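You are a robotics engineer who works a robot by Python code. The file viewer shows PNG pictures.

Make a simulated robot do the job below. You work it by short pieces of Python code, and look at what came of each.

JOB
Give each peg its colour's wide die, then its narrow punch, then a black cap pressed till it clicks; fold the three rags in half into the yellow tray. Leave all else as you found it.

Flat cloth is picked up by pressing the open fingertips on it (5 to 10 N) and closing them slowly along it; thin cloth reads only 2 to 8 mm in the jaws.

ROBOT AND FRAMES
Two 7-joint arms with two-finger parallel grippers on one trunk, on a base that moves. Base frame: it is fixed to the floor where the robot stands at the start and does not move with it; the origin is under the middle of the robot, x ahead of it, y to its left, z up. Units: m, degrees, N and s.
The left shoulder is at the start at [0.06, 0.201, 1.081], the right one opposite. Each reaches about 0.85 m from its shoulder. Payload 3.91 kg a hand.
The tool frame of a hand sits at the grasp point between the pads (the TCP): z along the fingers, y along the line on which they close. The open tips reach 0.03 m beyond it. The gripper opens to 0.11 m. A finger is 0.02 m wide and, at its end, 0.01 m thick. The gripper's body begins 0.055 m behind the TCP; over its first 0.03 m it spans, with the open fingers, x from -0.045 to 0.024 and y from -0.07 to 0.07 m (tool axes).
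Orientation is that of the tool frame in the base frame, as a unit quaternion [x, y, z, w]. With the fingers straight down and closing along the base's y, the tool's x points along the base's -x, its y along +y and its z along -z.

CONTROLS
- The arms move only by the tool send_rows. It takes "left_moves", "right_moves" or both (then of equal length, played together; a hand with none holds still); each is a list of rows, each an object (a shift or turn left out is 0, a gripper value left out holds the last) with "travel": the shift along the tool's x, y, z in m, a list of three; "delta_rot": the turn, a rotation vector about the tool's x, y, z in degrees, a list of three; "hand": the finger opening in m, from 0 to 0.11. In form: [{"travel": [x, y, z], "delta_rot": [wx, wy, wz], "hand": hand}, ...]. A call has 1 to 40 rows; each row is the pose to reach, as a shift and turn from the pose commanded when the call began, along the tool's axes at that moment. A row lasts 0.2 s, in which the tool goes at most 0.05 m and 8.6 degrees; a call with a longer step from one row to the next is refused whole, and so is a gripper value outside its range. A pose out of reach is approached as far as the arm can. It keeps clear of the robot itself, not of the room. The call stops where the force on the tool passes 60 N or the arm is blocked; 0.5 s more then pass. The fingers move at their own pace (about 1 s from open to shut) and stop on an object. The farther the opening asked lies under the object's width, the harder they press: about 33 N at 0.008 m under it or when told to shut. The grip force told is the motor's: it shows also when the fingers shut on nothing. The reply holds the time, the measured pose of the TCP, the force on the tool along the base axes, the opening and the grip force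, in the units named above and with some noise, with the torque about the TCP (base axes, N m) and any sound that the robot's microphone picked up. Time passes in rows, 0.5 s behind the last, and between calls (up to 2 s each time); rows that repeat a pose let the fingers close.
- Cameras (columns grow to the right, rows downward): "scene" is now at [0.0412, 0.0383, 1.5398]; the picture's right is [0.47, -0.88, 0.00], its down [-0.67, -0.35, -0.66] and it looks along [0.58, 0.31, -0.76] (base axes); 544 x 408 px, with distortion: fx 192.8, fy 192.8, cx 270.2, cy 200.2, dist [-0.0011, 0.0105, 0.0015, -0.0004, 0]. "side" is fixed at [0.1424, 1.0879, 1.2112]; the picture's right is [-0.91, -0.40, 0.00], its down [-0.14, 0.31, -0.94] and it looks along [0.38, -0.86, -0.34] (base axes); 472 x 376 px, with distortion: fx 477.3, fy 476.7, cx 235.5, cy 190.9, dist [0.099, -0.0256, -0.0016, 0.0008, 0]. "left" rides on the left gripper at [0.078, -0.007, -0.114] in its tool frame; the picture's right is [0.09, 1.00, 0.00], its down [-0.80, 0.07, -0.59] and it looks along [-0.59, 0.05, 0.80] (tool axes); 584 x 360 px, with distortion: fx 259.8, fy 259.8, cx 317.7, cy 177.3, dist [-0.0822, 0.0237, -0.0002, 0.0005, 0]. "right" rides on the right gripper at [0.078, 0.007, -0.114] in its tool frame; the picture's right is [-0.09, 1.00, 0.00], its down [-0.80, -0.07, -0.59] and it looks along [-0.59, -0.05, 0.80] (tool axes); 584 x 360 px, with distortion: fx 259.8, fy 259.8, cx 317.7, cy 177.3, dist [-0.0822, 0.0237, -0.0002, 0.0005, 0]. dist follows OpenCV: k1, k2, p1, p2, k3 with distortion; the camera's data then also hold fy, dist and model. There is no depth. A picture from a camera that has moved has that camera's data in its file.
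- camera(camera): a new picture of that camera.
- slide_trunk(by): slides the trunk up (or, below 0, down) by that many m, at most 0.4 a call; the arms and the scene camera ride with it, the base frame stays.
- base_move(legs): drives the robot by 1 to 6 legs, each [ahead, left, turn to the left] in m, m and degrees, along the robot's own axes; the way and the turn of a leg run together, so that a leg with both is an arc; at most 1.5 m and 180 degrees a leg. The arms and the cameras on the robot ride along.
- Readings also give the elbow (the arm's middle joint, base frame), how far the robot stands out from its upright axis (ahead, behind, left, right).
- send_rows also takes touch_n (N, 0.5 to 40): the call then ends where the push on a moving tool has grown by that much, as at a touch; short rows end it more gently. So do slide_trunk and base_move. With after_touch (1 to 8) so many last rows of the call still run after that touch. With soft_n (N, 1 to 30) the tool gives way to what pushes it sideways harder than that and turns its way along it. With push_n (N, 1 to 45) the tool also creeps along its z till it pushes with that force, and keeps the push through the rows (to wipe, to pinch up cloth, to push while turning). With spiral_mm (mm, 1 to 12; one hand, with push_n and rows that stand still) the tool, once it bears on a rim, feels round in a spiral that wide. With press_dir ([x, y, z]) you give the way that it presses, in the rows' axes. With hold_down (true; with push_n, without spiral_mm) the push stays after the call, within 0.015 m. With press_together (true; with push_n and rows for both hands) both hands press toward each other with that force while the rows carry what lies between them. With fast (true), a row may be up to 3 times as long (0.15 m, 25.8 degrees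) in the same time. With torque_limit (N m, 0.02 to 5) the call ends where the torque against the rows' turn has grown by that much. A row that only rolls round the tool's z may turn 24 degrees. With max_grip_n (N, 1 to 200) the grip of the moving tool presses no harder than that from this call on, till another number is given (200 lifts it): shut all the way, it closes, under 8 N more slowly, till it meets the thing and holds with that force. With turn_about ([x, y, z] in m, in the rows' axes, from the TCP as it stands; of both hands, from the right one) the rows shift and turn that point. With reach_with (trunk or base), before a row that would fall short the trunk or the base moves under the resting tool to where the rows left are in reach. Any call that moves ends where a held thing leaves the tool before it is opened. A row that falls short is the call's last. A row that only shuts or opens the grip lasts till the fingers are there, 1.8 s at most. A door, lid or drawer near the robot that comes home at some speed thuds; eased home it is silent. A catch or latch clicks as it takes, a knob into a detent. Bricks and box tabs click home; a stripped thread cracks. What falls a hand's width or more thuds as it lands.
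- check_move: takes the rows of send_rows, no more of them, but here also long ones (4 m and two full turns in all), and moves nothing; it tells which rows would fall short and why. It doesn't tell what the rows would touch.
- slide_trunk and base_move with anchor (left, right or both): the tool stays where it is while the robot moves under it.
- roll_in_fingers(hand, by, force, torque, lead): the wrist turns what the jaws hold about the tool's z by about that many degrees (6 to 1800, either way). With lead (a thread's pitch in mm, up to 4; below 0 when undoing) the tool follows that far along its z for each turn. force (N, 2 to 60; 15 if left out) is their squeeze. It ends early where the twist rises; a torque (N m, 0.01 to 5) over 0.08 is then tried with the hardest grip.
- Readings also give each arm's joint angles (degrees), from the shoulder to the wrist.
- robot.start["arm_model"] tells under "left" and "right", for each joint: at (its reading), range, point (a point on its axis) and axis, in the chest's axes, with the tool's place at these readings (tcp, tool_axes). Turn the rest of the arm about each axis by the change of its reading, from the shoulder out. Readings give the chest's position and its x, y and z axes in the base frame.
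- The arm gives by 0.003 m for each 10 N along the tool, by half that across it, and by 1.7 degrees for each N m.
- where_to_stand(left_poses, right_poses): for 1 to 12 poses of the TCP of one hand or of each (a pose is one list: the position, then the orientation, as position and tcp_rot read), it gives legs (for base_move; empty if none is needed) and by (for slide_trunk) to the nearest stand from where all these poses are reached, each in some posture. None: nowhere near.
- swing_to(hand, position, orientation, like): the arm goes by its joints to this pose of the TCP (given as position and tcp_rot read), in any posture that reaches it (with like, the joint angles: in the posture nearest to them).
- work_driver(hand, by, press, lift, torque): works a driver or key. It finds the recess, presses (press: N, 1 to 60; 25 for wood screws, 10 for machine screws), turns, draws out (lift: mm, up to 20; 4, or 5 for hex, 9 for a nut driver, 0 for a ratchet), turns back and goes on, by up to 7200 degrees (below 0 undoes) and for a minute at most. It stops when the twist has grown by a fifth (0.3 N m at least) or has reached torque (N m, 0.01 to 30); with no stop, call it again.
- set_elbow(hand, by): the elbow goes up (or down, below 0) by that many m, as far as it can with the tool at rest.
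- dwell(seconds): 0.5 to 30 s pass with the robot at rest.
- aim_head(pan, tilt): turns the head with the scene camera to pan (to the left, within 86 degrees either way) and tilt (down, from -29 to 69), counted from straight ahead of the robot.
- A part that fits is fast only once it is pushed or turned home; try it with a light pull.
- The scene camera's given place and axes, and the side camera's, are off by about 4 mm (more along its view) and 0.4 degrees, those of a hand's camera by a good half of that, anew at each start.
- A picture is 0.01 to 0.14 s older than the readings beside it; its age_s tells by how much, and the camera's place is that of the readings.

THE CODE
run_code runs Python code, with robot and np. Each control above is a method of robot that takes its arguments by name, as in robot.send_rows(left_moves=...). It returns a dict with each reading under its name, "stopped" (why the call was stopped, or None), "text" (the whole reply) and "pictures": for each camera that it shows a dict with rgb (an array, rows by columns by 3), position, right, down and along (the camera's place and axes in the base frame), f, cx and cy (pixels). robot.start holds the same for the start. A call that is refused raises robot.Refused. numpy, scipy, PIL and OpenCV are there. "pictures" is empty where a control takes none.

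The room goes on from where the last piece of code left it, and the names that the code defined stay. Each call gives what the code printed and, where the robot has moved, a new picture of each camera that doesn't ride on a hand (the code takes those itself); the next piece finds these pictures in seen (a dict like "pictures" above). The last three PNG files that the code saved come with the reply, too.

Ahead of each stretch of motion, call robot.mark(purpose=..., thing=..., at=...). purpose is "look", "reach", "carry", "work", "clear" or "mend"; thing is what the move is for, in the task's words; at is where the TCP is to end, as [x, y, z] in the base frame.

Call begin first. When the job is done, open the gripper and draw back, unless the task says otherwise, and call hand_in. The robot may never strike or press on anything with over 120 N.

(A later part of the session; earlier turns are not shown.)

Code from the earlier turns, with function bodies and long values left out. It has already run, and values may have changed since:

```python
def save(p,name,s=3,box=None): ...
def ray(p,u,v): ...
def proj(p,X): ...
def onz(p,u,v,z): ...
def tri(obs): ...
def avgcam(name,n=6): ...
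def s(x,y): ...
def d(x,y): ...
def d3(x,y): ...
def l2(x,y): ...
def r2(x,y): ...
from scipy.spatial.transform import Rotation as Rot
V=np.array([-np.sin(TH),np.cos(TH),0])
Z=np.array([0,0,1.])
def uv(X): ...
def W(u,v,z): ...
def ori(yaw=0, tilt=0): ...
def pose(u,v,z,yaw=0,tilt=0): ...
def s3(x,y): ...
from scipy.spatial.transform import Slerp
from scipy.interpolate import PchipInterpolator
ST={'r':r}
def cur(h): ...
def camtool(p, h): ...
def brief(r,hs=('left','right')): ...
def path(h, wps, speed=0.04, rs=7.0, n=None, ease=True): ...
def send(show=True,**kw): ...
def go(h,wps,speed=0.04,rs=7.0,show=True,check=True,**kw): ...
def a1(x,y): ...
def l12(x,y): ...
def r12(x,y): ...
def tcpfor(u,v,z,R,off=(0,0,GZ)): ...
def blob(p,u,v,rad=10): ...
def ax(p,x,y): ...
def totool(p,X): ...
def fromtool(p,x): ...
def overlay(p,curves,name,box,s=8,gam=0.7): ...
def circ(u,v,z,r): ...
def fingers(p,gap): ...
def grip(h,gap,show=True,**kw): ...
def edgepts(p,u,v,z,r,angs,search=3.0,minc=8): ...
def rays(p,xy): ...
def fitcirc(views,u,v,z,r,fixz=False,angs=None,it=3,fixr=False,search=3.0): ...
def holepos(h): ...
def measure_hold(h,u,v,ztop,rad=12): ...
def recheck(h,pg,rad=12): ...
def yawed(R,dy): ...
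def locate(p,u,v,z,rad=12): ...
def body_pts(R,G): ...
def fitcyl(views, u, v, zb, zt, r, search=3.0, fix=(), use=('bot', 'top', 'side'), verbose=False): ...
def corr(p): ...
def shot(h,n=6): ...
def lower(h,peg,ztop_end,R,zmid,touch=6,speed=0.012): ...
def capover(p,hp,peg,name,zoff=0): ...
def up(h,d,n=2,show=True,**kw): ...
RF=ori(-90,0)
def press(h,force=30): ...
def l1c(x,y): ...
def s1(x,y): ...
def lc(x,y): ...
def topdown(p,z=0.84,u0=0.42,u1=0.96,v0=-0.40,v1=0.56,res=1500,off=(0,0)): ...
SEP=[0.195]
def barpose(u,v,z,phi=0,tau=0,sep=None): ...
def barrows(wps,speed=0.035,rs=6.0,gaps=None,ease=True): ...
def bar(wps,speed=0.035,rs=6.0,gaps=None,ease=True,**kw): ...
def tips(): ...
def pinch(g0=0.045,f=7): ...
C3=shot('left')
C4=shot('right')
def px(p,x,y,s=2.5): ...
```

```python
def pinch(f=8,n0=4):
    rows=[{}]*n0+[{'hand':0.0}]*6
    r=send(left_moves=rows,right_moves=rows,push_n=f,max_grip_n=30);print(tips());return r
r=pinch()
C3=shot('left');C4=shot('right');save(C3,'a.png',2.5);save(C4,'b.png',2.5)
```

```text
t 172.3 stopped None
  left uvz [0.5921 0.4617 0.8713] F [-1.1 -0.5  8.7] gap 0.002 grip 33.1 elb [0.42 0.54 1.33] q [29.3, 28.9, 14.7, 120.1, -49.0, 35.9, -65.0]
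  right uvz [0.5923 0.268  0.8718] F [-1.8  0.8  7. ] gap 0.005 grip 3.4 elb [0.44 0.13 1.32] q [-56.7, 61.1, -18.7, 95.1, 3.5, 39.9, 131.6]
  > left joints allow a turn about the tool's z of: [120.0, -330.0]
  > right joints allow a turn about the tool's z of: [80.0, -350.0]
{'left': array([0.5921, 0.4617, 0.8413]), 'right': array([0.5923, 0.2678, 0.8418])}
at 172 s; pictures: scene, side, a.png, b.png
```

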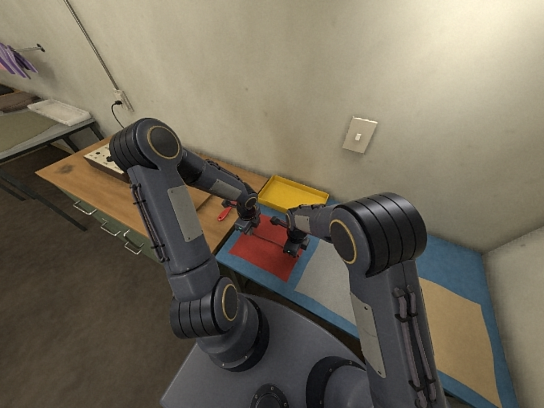

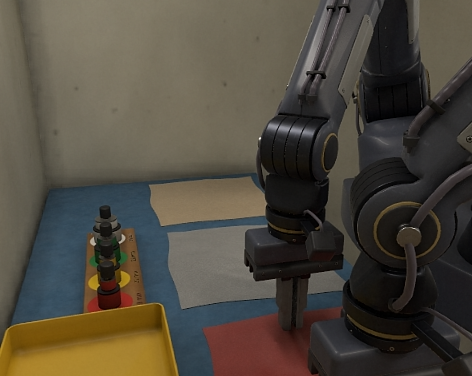

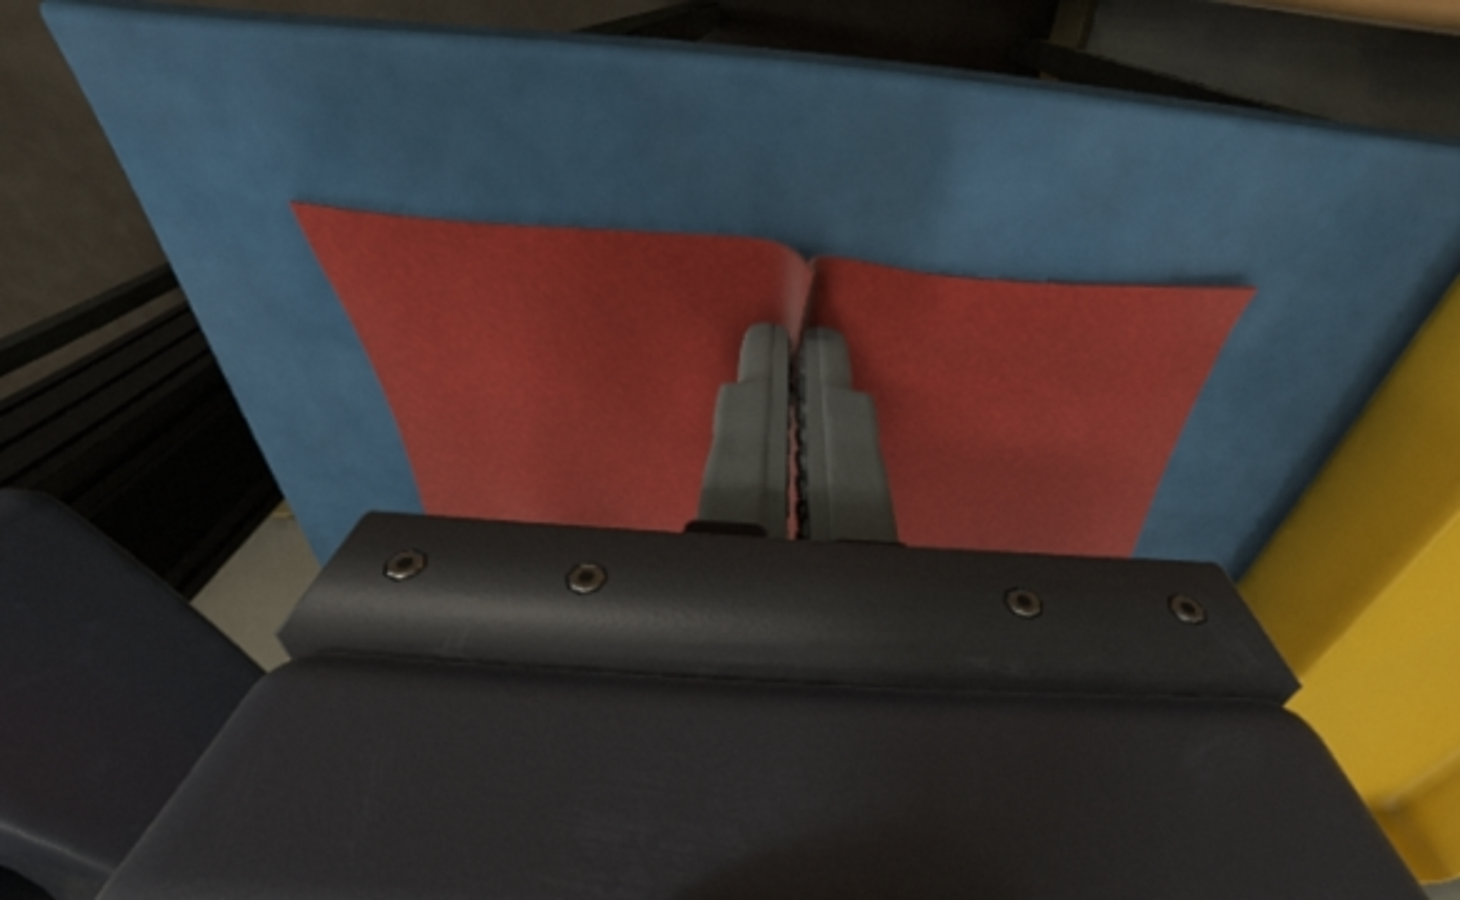

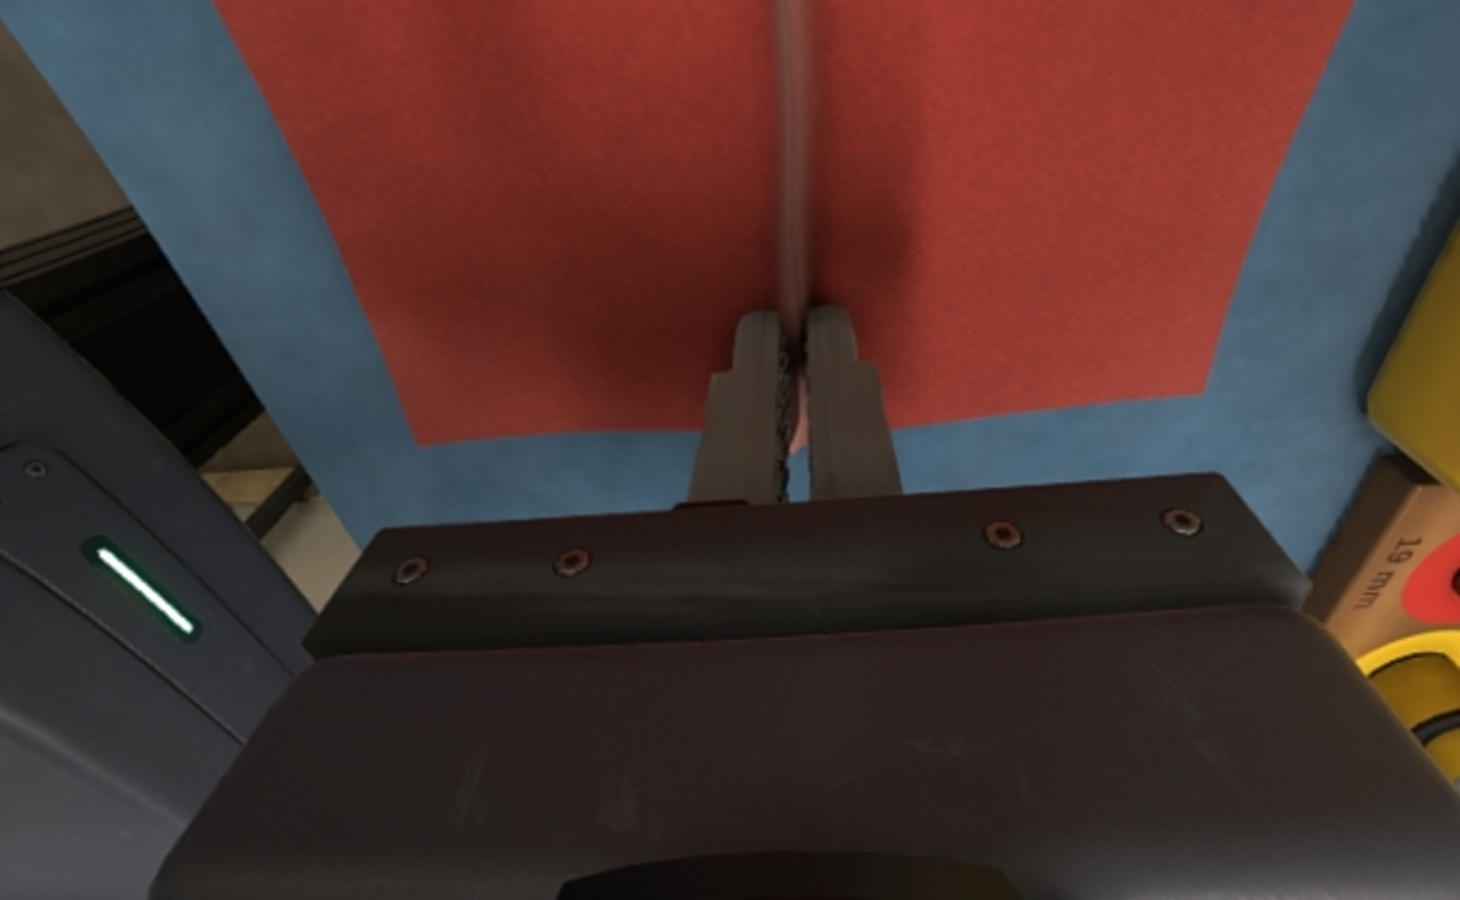

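```python
r=send(left_moves=[{'hand':0.0}],right_moves=[{'hand':0.0}],max_grip_n=200)
print([uv(onz(*px(C3,*q),0.84)).round(4) for q in [(291,201),(1256,289)]])
print([uv(onz(*px(C4,*q),0.839)).round(4) for q in [(418,446),(1204,394)]])
assert r['right_gripper_force']>15
SEP[0]=0.194
robot.mark(purpose='work',thing='red rag',at=list(W(0.63,0.27,1.03)))
r=bar([(0.592,0.365,0.875,0.2,0),(0.597,0.367,0.95,0,3),(0.63,0.372,1.01,0,12)],speed=0.022);print(tips())
C5=shot('left',3);C6=shot('right',3);save(C5,'a.png',2.5);save(C6,'b.png',2.5);save(avgcam('side',3),'c.png',3)
```

```text
t 172.6 stopped None
  left uvz [0.5921 0.4617 0.8713] F [-0.9 -0.5  8.3] gap 0.002 grip 32.7 elb [0.42 0.54 1.33] q [29.3, 28.9, 14.7, 120.2, -49.0, 35.9, -65.0]
  right uvz [0.5923 0.268  0.8718] F [-1.7  0.6  7.1] gap 0.005 grip 3.5 elb [0.44 0.13 1.32] q [-56.7, 61.1, -18.7, 95.1, 3.5, 39.9, 131.6]
  > left joints allow a turn about the tool's z of: [120.0, -330.0]
  > right joints allow a turn about the tool's z of: [80.0, -350.0]
[array([0.4758, 0.4935, 0.84  ]), array([0.7019, 0.4921, 0.84  ])]
[array([0.4802, 0.2451, 0.839 ]), array([0.7024, 0.2452, 0.839 ])]
Traceback (most recent call last):
  File "code59", line 5, in <module>
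    assert r['right_gripper_force']>15
           ^^^^^^^^^^^^^^^^^^^^^^^^^^^
AssertionError
at 173 s; pictures: scene, side
```

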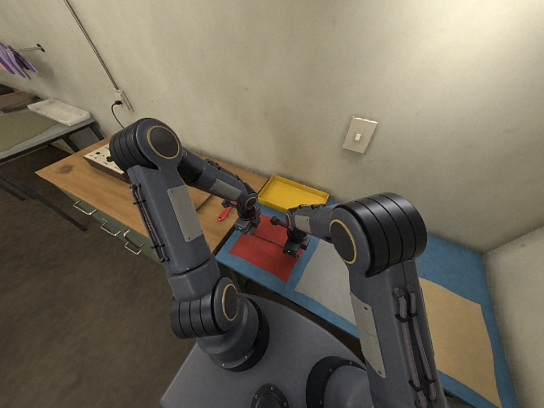

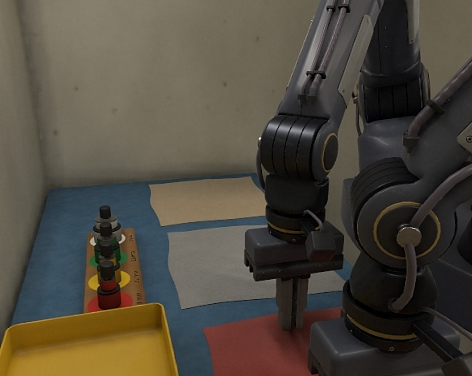

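```python
r=robot.dwell(seconds=0.7);ST['r']=r;brief(r)
```

```text
t 173.3 stopped None
  left uvz [0.5921 0.4617 0.8713] F [-0.9 -0.4  8.6] gap 0.002 grip 33.0 elb [0.42 0.54 1.33] q [29.3, 28.9, 14.7, 120.2, -49.0, 35.9, -65.0]
  right uvz [0.5923 0.268  0.8718] F [-1.8  0.7  6.6] gap 0.005 grip 3.6 elb [0.44 0.13 1.32] q [-56.7, 61.1, -18.7, 95.1, 3.5, 39.9, 131.6]
at 173 s; pictures: scene, side
```

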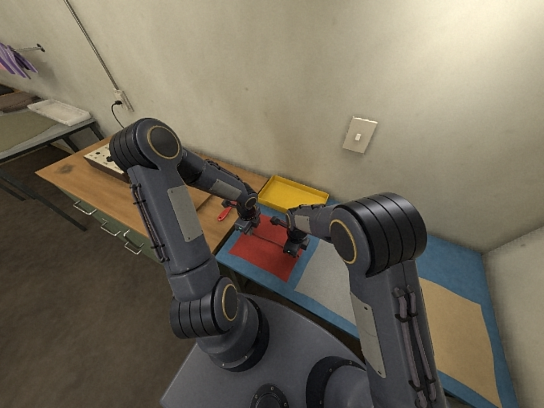

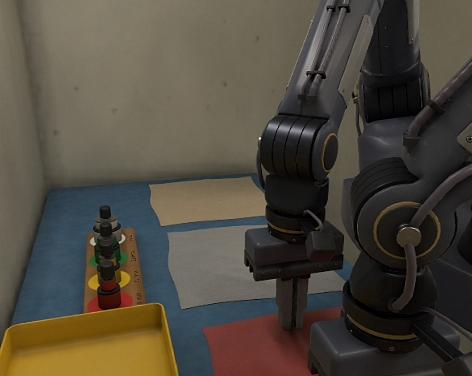

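```python
r=send(right_moves=[{'hand':0.0}]*3)
```

```text
t 174.0 stopped None
  right uvz [0.5923 0.268  0.8718] F [-1.7  0.8  6.9] gap 0.005 grip 3.3 elb [0.44 0.13 1.32] q [-56.7, 61.1, -18.7, 95.1, 3.5, 39.9, 131.6]
  > right joints allow a turn about the tool's z of: [80.0, -350.0]
at 174 s; pictures: scene, side
```

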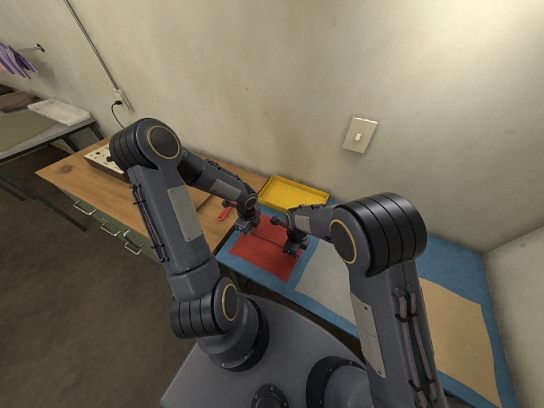

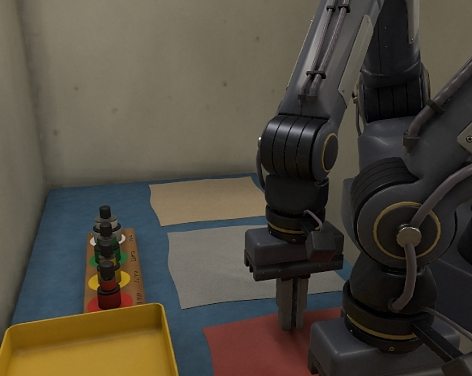

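```python
robot.mark(purpose='mend',thing='red rag',at=list(cur('right')[0]))
r=send(right_moves=[{'hand':0.013},{'hand':0.0},{'hand':0.0}])
C4=shot('right',3);save(C4,'b.png',2.5)
```

```text
t 176.3 stopped None
  right uvz [0.5922 0.268  0.872 ] F [ 0.4 -0.3  1.8] gap 0.0023 grip 32.6 elb [0.44 0.14 1.32] q [-56.9, 61.2, -18.9, 95.0, 3.5, 40.1, 131.8]
  > right joints allow a turn about the tool's z of: [80.0, -350.0]
at 176 s; pictures: scene, side, b.png
```

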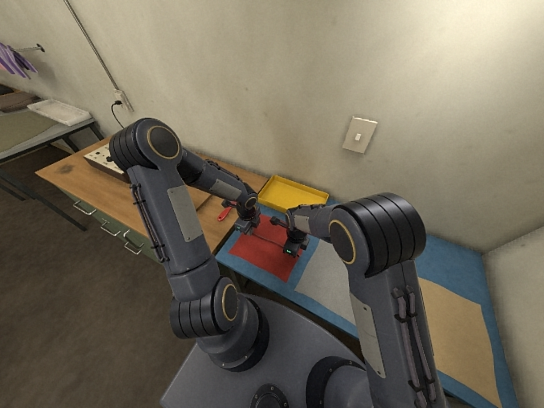

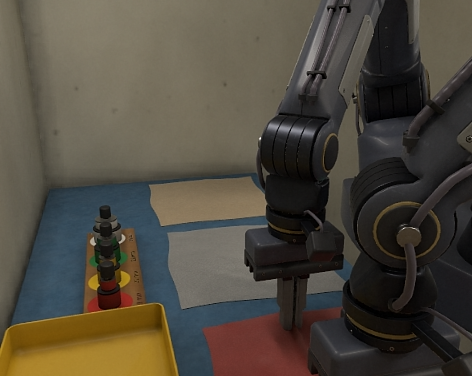

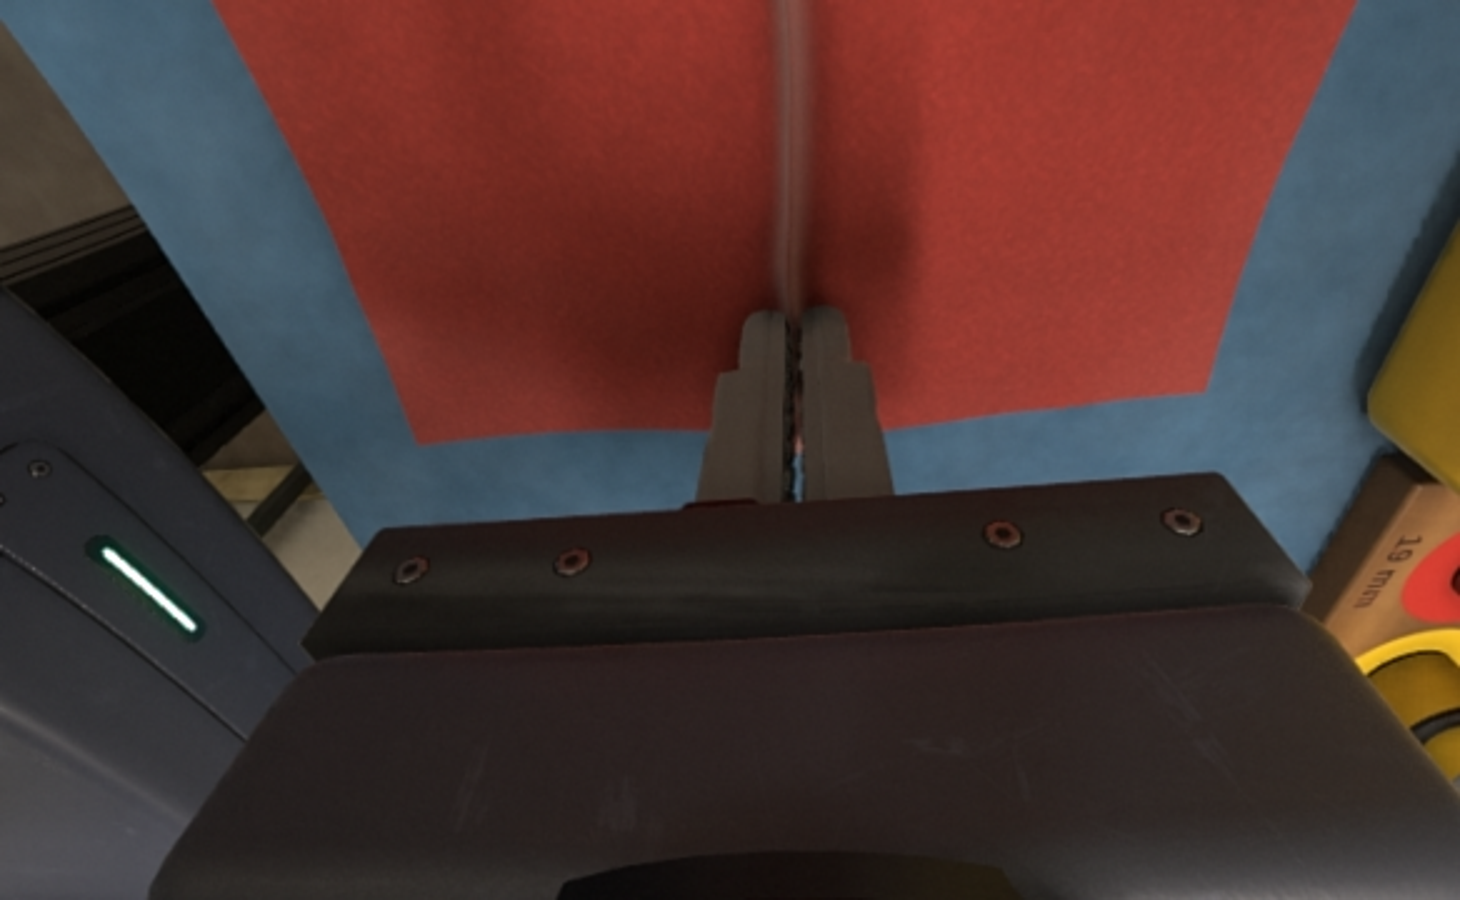

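```python
_meas=cur
def meas(h):
    r=ST['r']; return np.array(r[h+'_position'],float),Rot.from_quat(r[h+'_tcp_rot'])
def cur(h):
    p,R=meas(h);F=np.array(ST['r'][h+'_contact_force'],float)
    if F[2]>1.5: p=p-Z*F[2]/2100
    return p,R
def shot(h,n=6):
    p=avgcam(h,n); p['tcp'],p['R']=meas(h); p['hand']=h; return corr(p)
def tips():
    return {h:uv(meas(h)[0]+meas(h)[1].apply([0,0,.03])).round(4) for h in('left','right')}
SEP[0]=0.194
robot.mark(purpose='work',thing='red rag',at=list(W(0.63,0.27,1.04)))
r=bar([(0.592,0.365,0.875,0.1,0),(0.597,0.367,0.95,0,3),(0.63,0.372,1.01,0,12)],speed=0.022);print(tips())
C5=shot('left',3);C6=shot('right',3);save(C5,'a.png',2.5);save(C6,'b.png',2.5);save(avgcam('side',3),'c.png',3)
```

```text
t 179.3 stopped None
  left uvz [0.6231 0.4691 1.0412] F [ 0.2 -1.2  0.4] gap 0.002 grip 33.0 elb [0.31 0.49 1.39] q [32.2, 4.7, 24.8, 113.6, -25.9, 49.9, -84.9]
  right uvz [0.6234 0.2731 1.0367] F [-0.2  1.2 -0.3] gap 0.0023 grip 33.3 elb [0.37 0.09 1.38] q [-67.7, 45.2, -27.5, 89.9, -3.6, 54.1, 136.3]
  > left joints allow a turn about the tool's z of: [90.0, -260.0]
  > right joints allow a turn about the tool's z of: [80.0, -350.0]
{'left': array([0.6293, 0.4689, 1.0118]), 'right': array([0.6296, 0.2735, 1.0073])}
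at 180 s; pictures: scene, side, a.png, b.png, c.png
```

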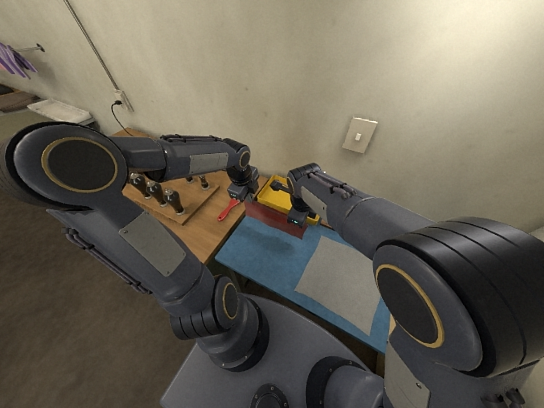

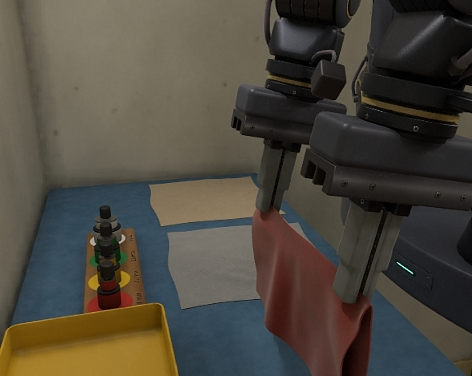

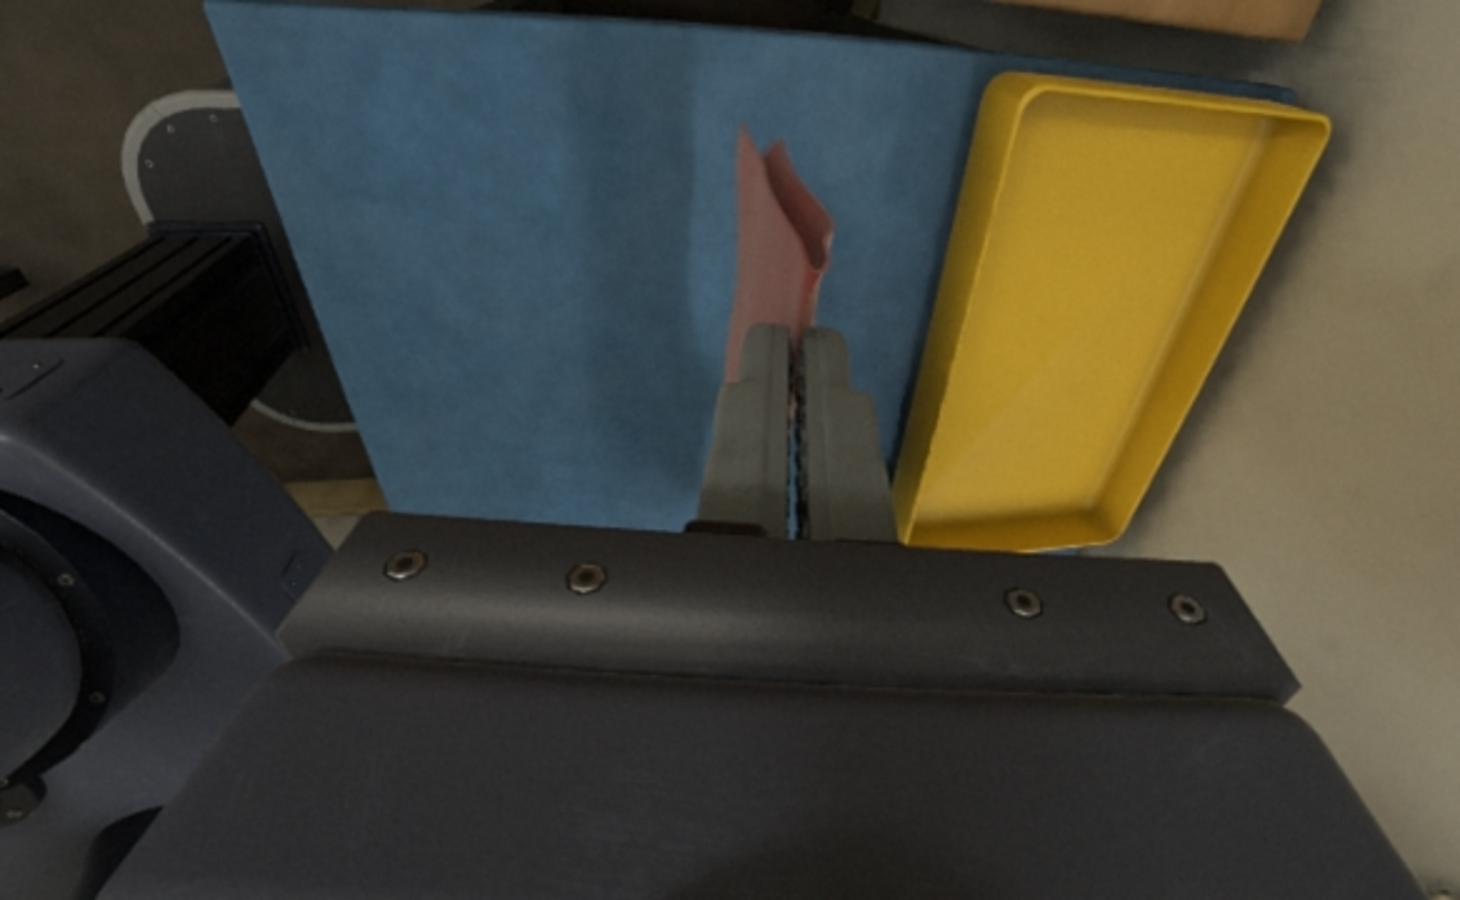

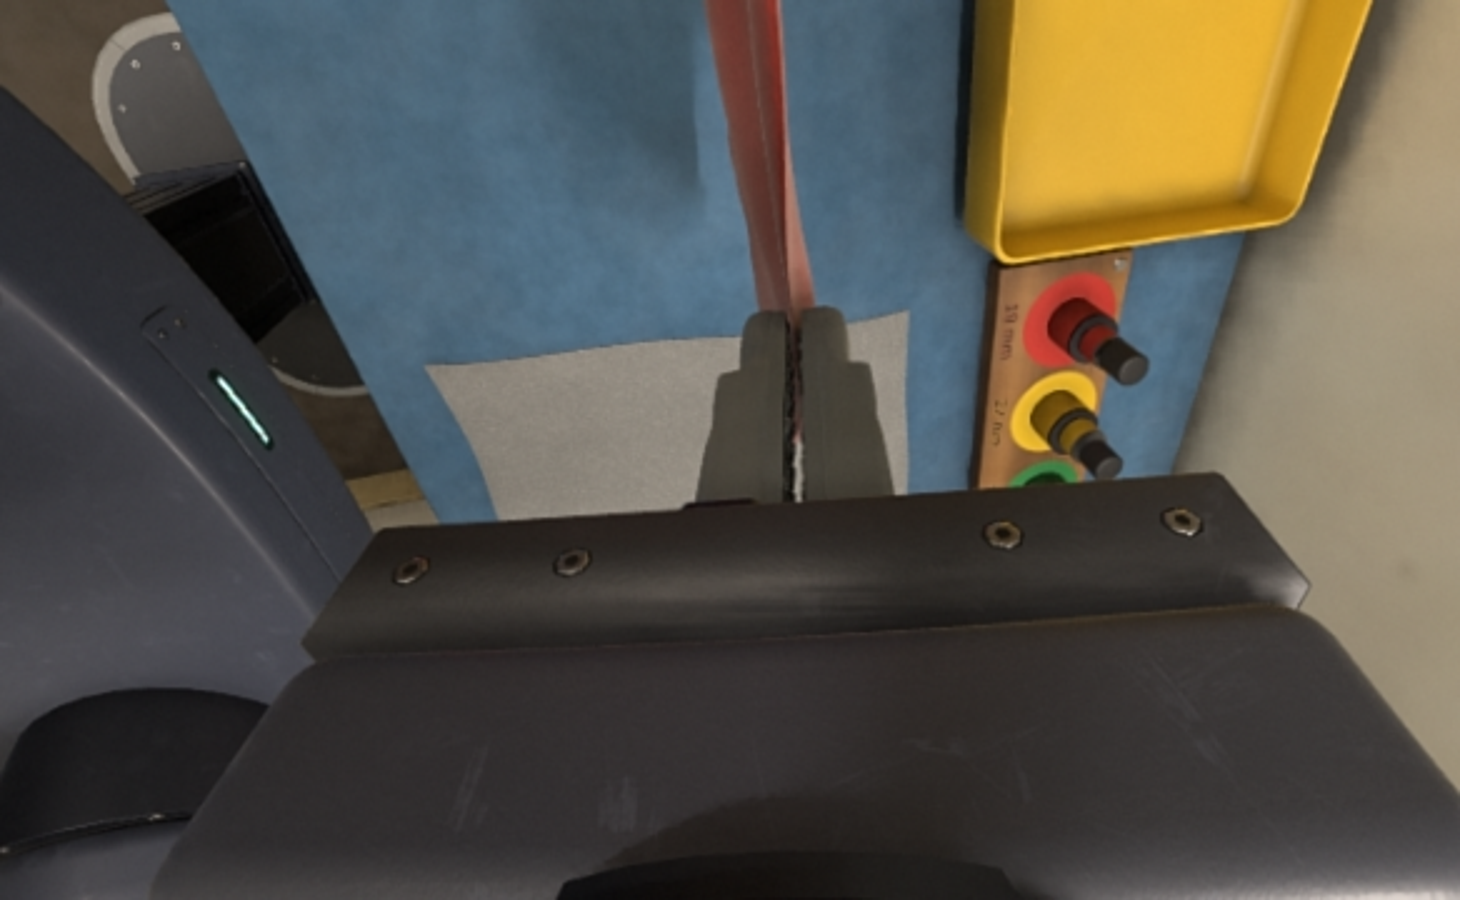

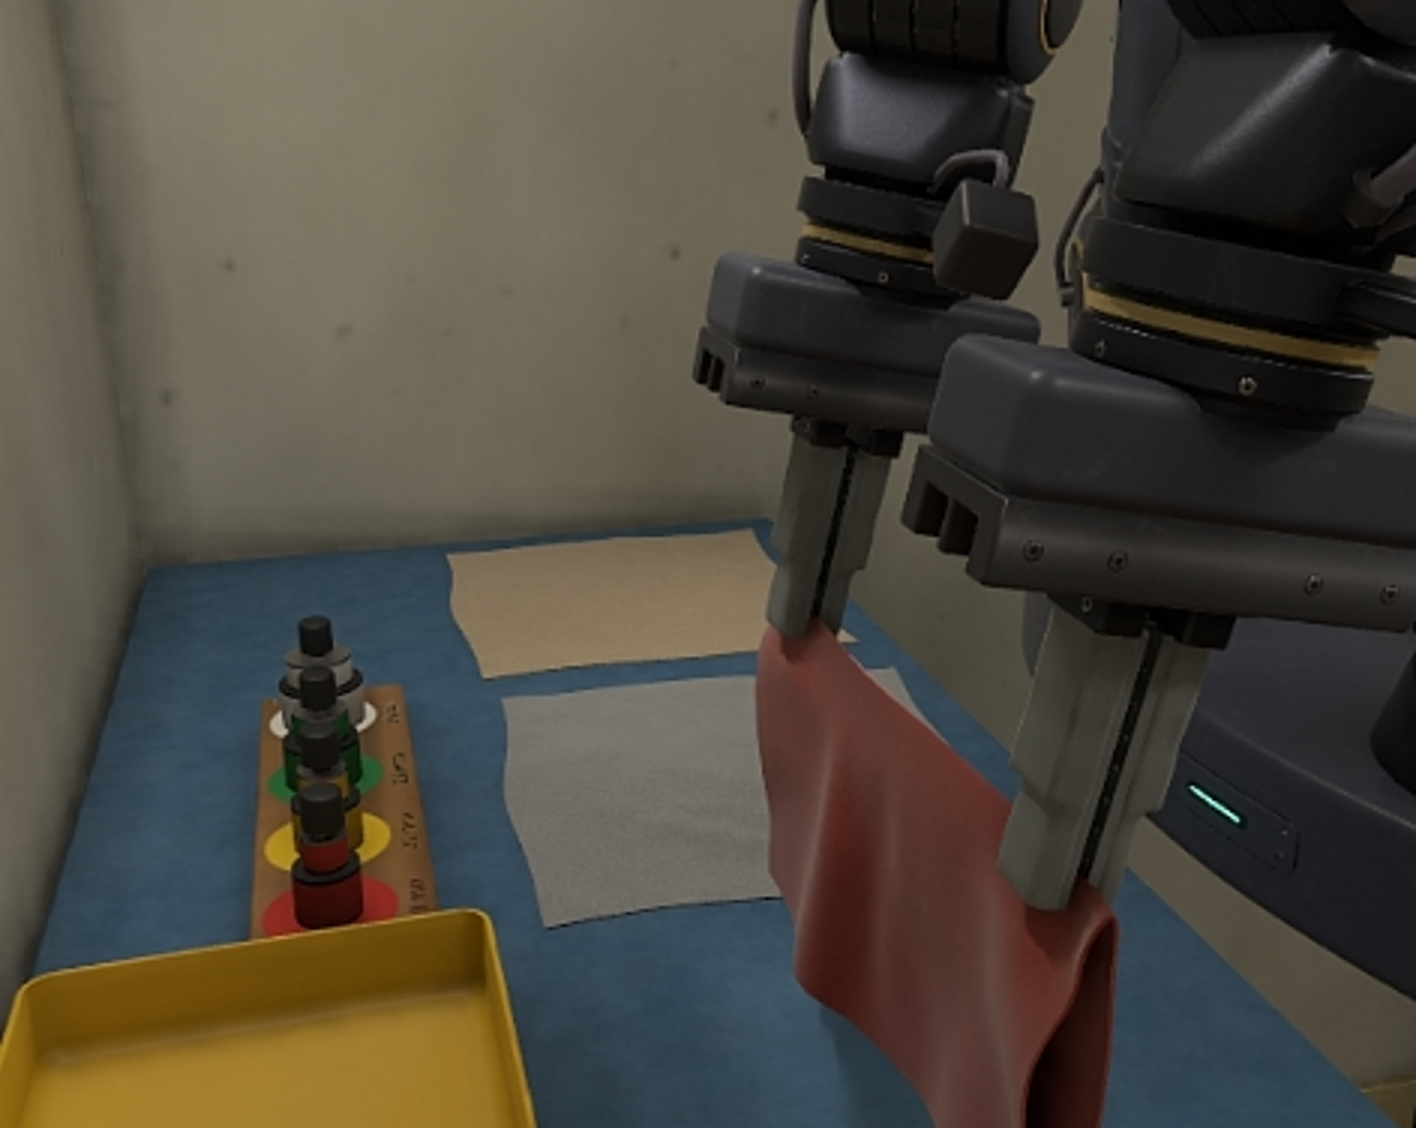

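```python
SEP[0]=0.1935
robot.mark(purpose='carry',thing='red rag',at=list(barpose(0.792,0.378,0.852,0,22)['right'][0]))
r=bar([(0.76,0.378,1.018,0,26),(0.875,0.378,1.008,0,35),(0.906,0.378,0.98,0,35),(0.899,0.378,0.952,0,35),(0.858,0.378,0.913,0,30)],speed=0.018,rs=4);print(tips())
C5=shot('left',3);C6=shot('right',3);save(C5,'a.png',2.5);save(C6,'b.png',2.5);save(avgcam('side',3),'c.png',3)
```

```text
t 184.9 stopped None
  left uvz [0.8427 0.4763 0.9393] F [-0.1 -0.6  0.7] gap 0.002 grip 32.8 elb [0.48 0.53 1.29] q [21.8, 40.0, 15.2, 87.3, -50.1, 26.6, -68.1]
  right uvz [0.843  0.2812 0.9404] F [-0.1  0.7 -0.6] gap 0.0023 grip 32.8 elb [0.49 0.15 1.26] q [-49.1, 71.9, -30.1, 60.9, -9.0, 38.0, 132.9]
  > left joints allow a turn about the tool's z of: [110.0, -320.0]
  > right joints allow a turn about the tool's z of: [70.0, -330.0]
{'left': array([0.8578, 0.4764, 0.9134]), 'right': array([0.8581, 0.2811, 0.9145])}
at 185 s; pictures: scene, side, a.png, b.png, c.png
```

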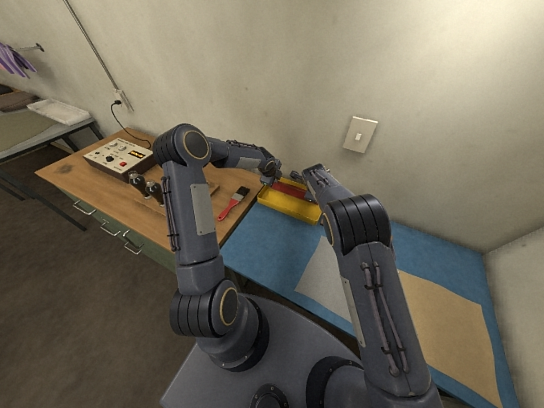

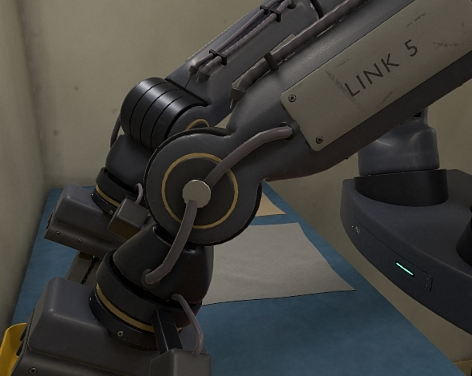

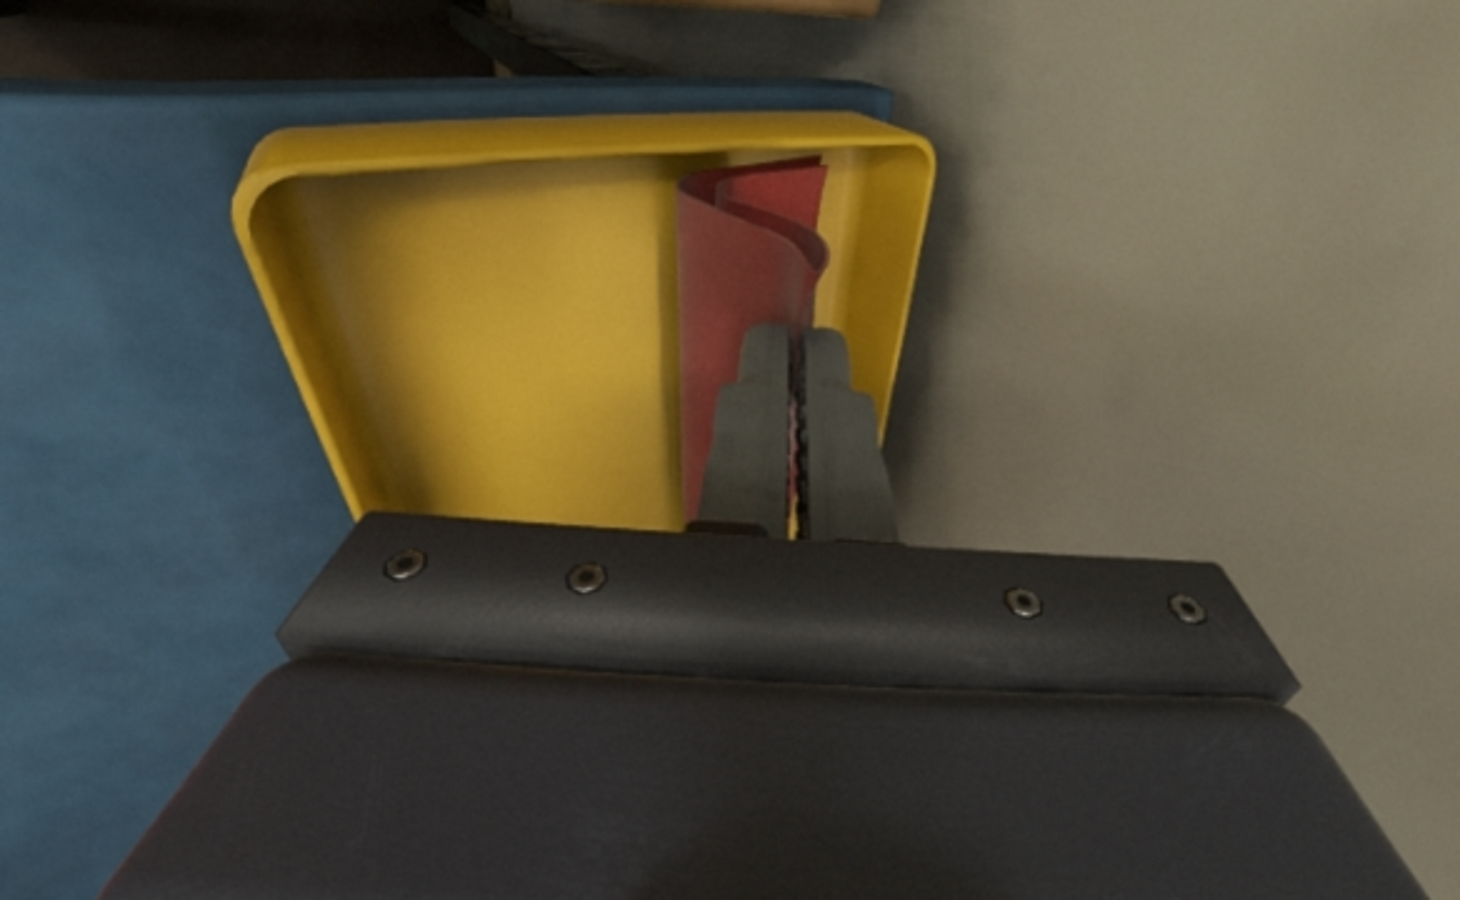

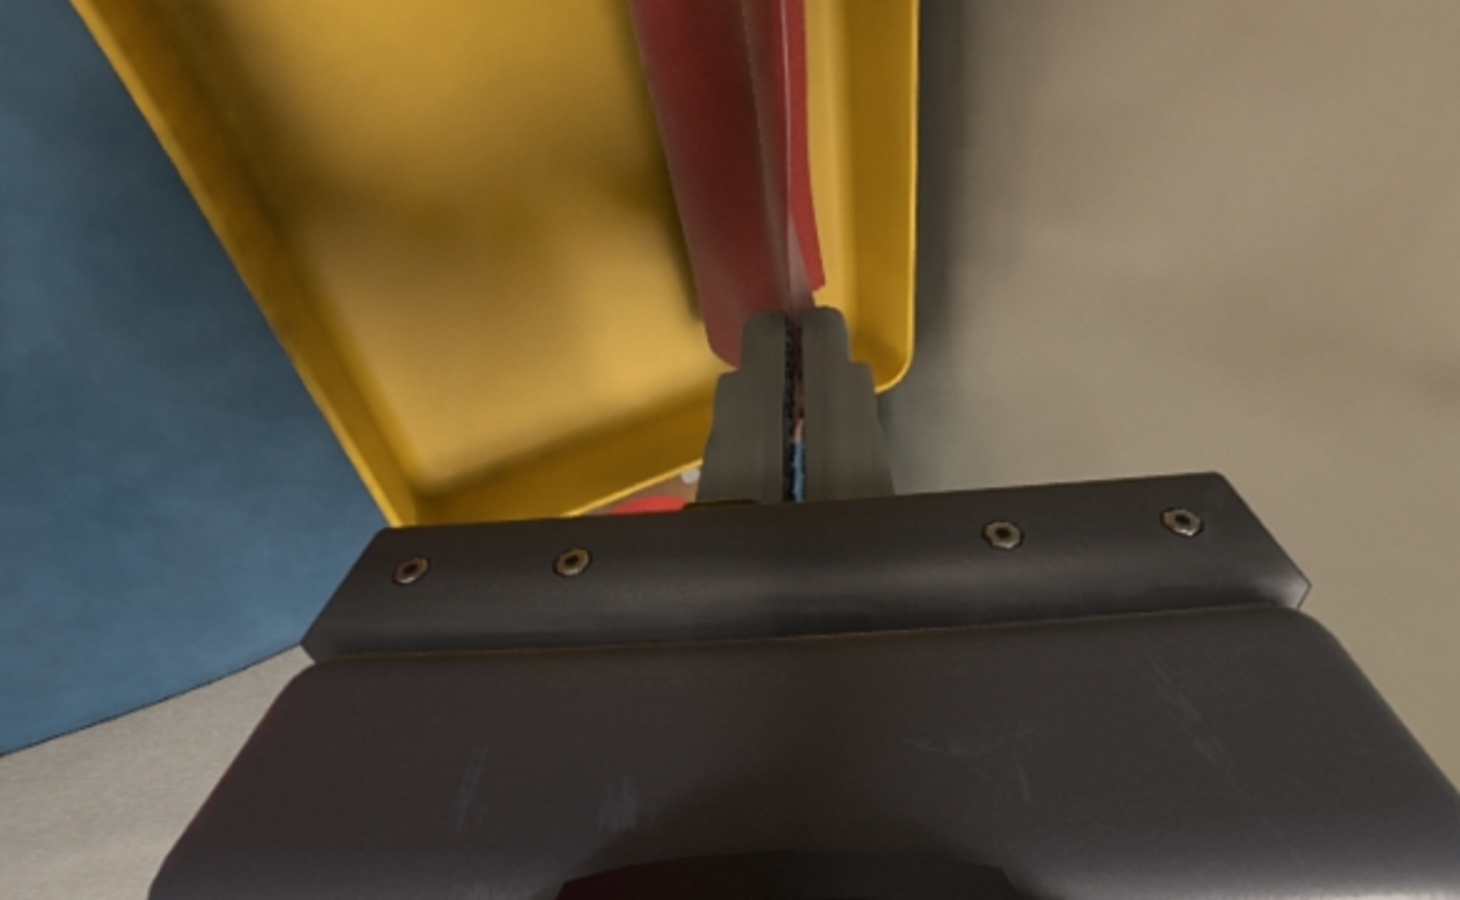

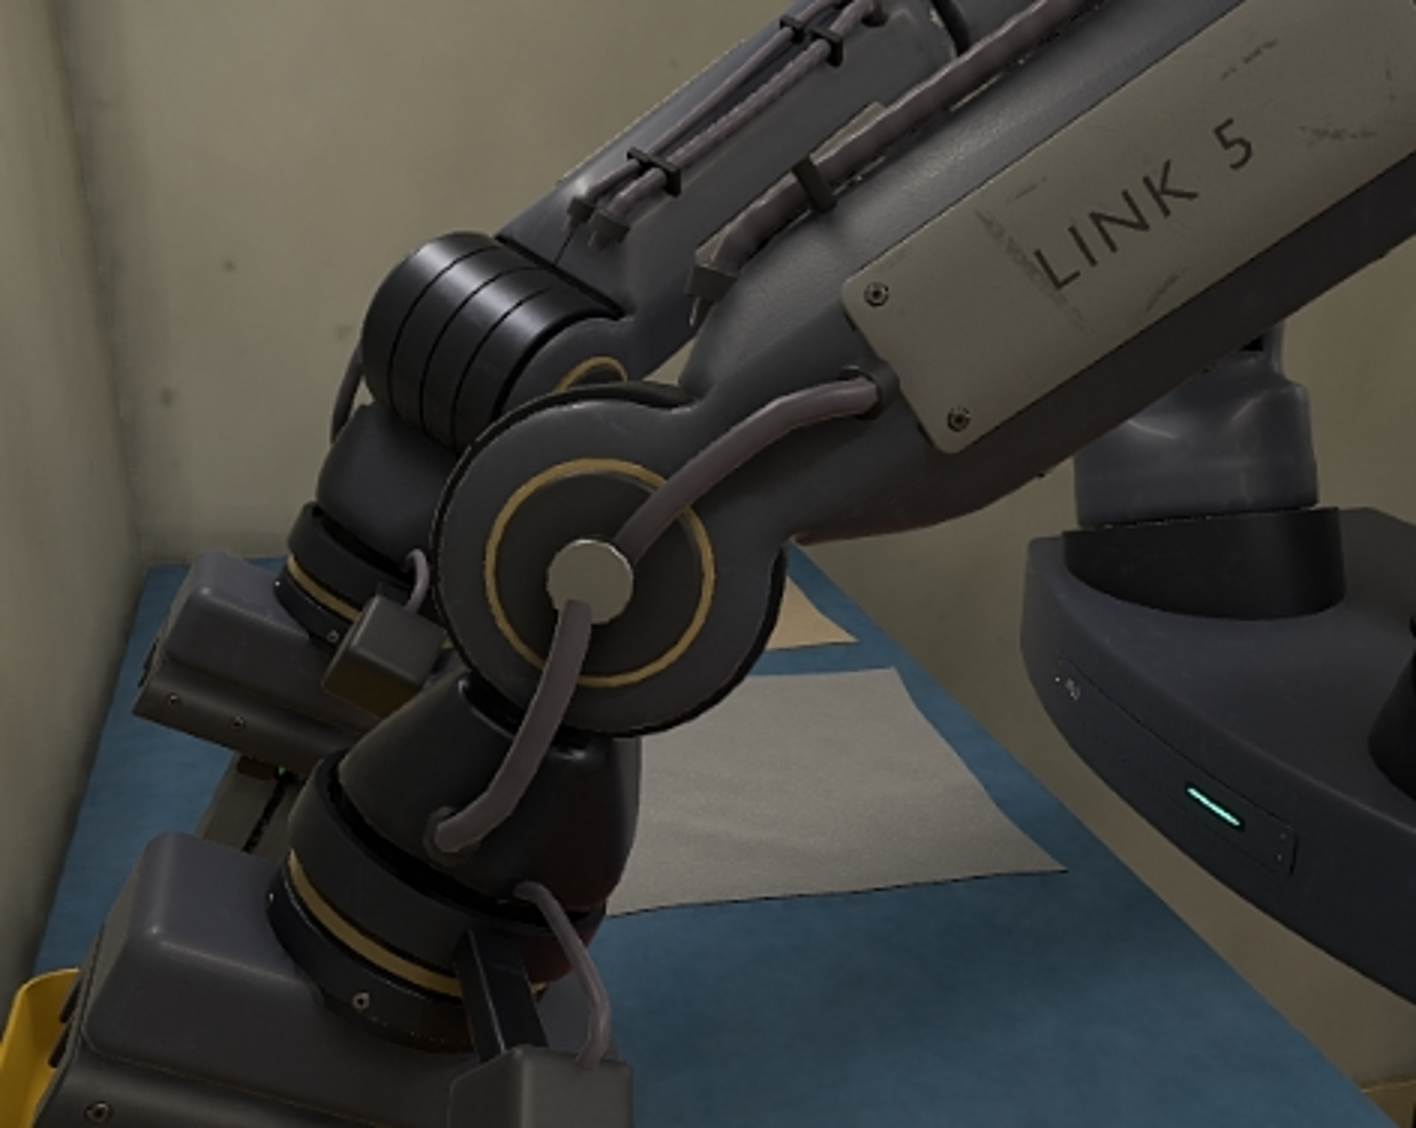

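```python
print([uv(onz(*px(C5,*q),0.844)).round(4) for q in [(821,156),(828,166)]],uv(onz(*px(C6,825,288),0.843)).round(4))
r=bar([(0.82,0.377,0.88,0,27),(0.794,0.377,0.853,0,23)],speed=0.012,rs=4);print(tips())
C5=shot('left',3);C6=shot('right',3);save(C5,'a.png',2.5);save(C6,'b.png',2.5)
```

```text
[array([0.9049, 0.5081, 0.844 ]), array([0.9081, 0.5047, 0.844 ])] [0.9104 0.2593 0.843 ]
t 187.4 stopped None
  left uvz [0.7825 0.473  0.8805] F [-0.4 -0.   0.7] gap 0.002 grip 33.4 elb [0.49 0.52 1.29] q [21.3, 40.5, 9.7, 96.7, -52.9, 22.9, -63.3]
  right uvz [0.7822 0.2803 0.8803] F [ 0.2  0.1 -0.2] gap 0.0023 grip 33.4 elb [0.48 0.16 1.26] q [-51.0, 72.3, -27.6, 71.7, -6.5, 33.2, 134.2]
  > left joints allow a turn about the tool's z of: [120.0, -330.0]
  > right joints allow a turn about the tool's z of: [70.0, -340.0]
{'left': array([0.7943, 0.473 , 0.8529]), 'right': array([0.794 , 0.2805, 0.8527])}
at 187 s; pictures: scene, side, a.png, b.png
```

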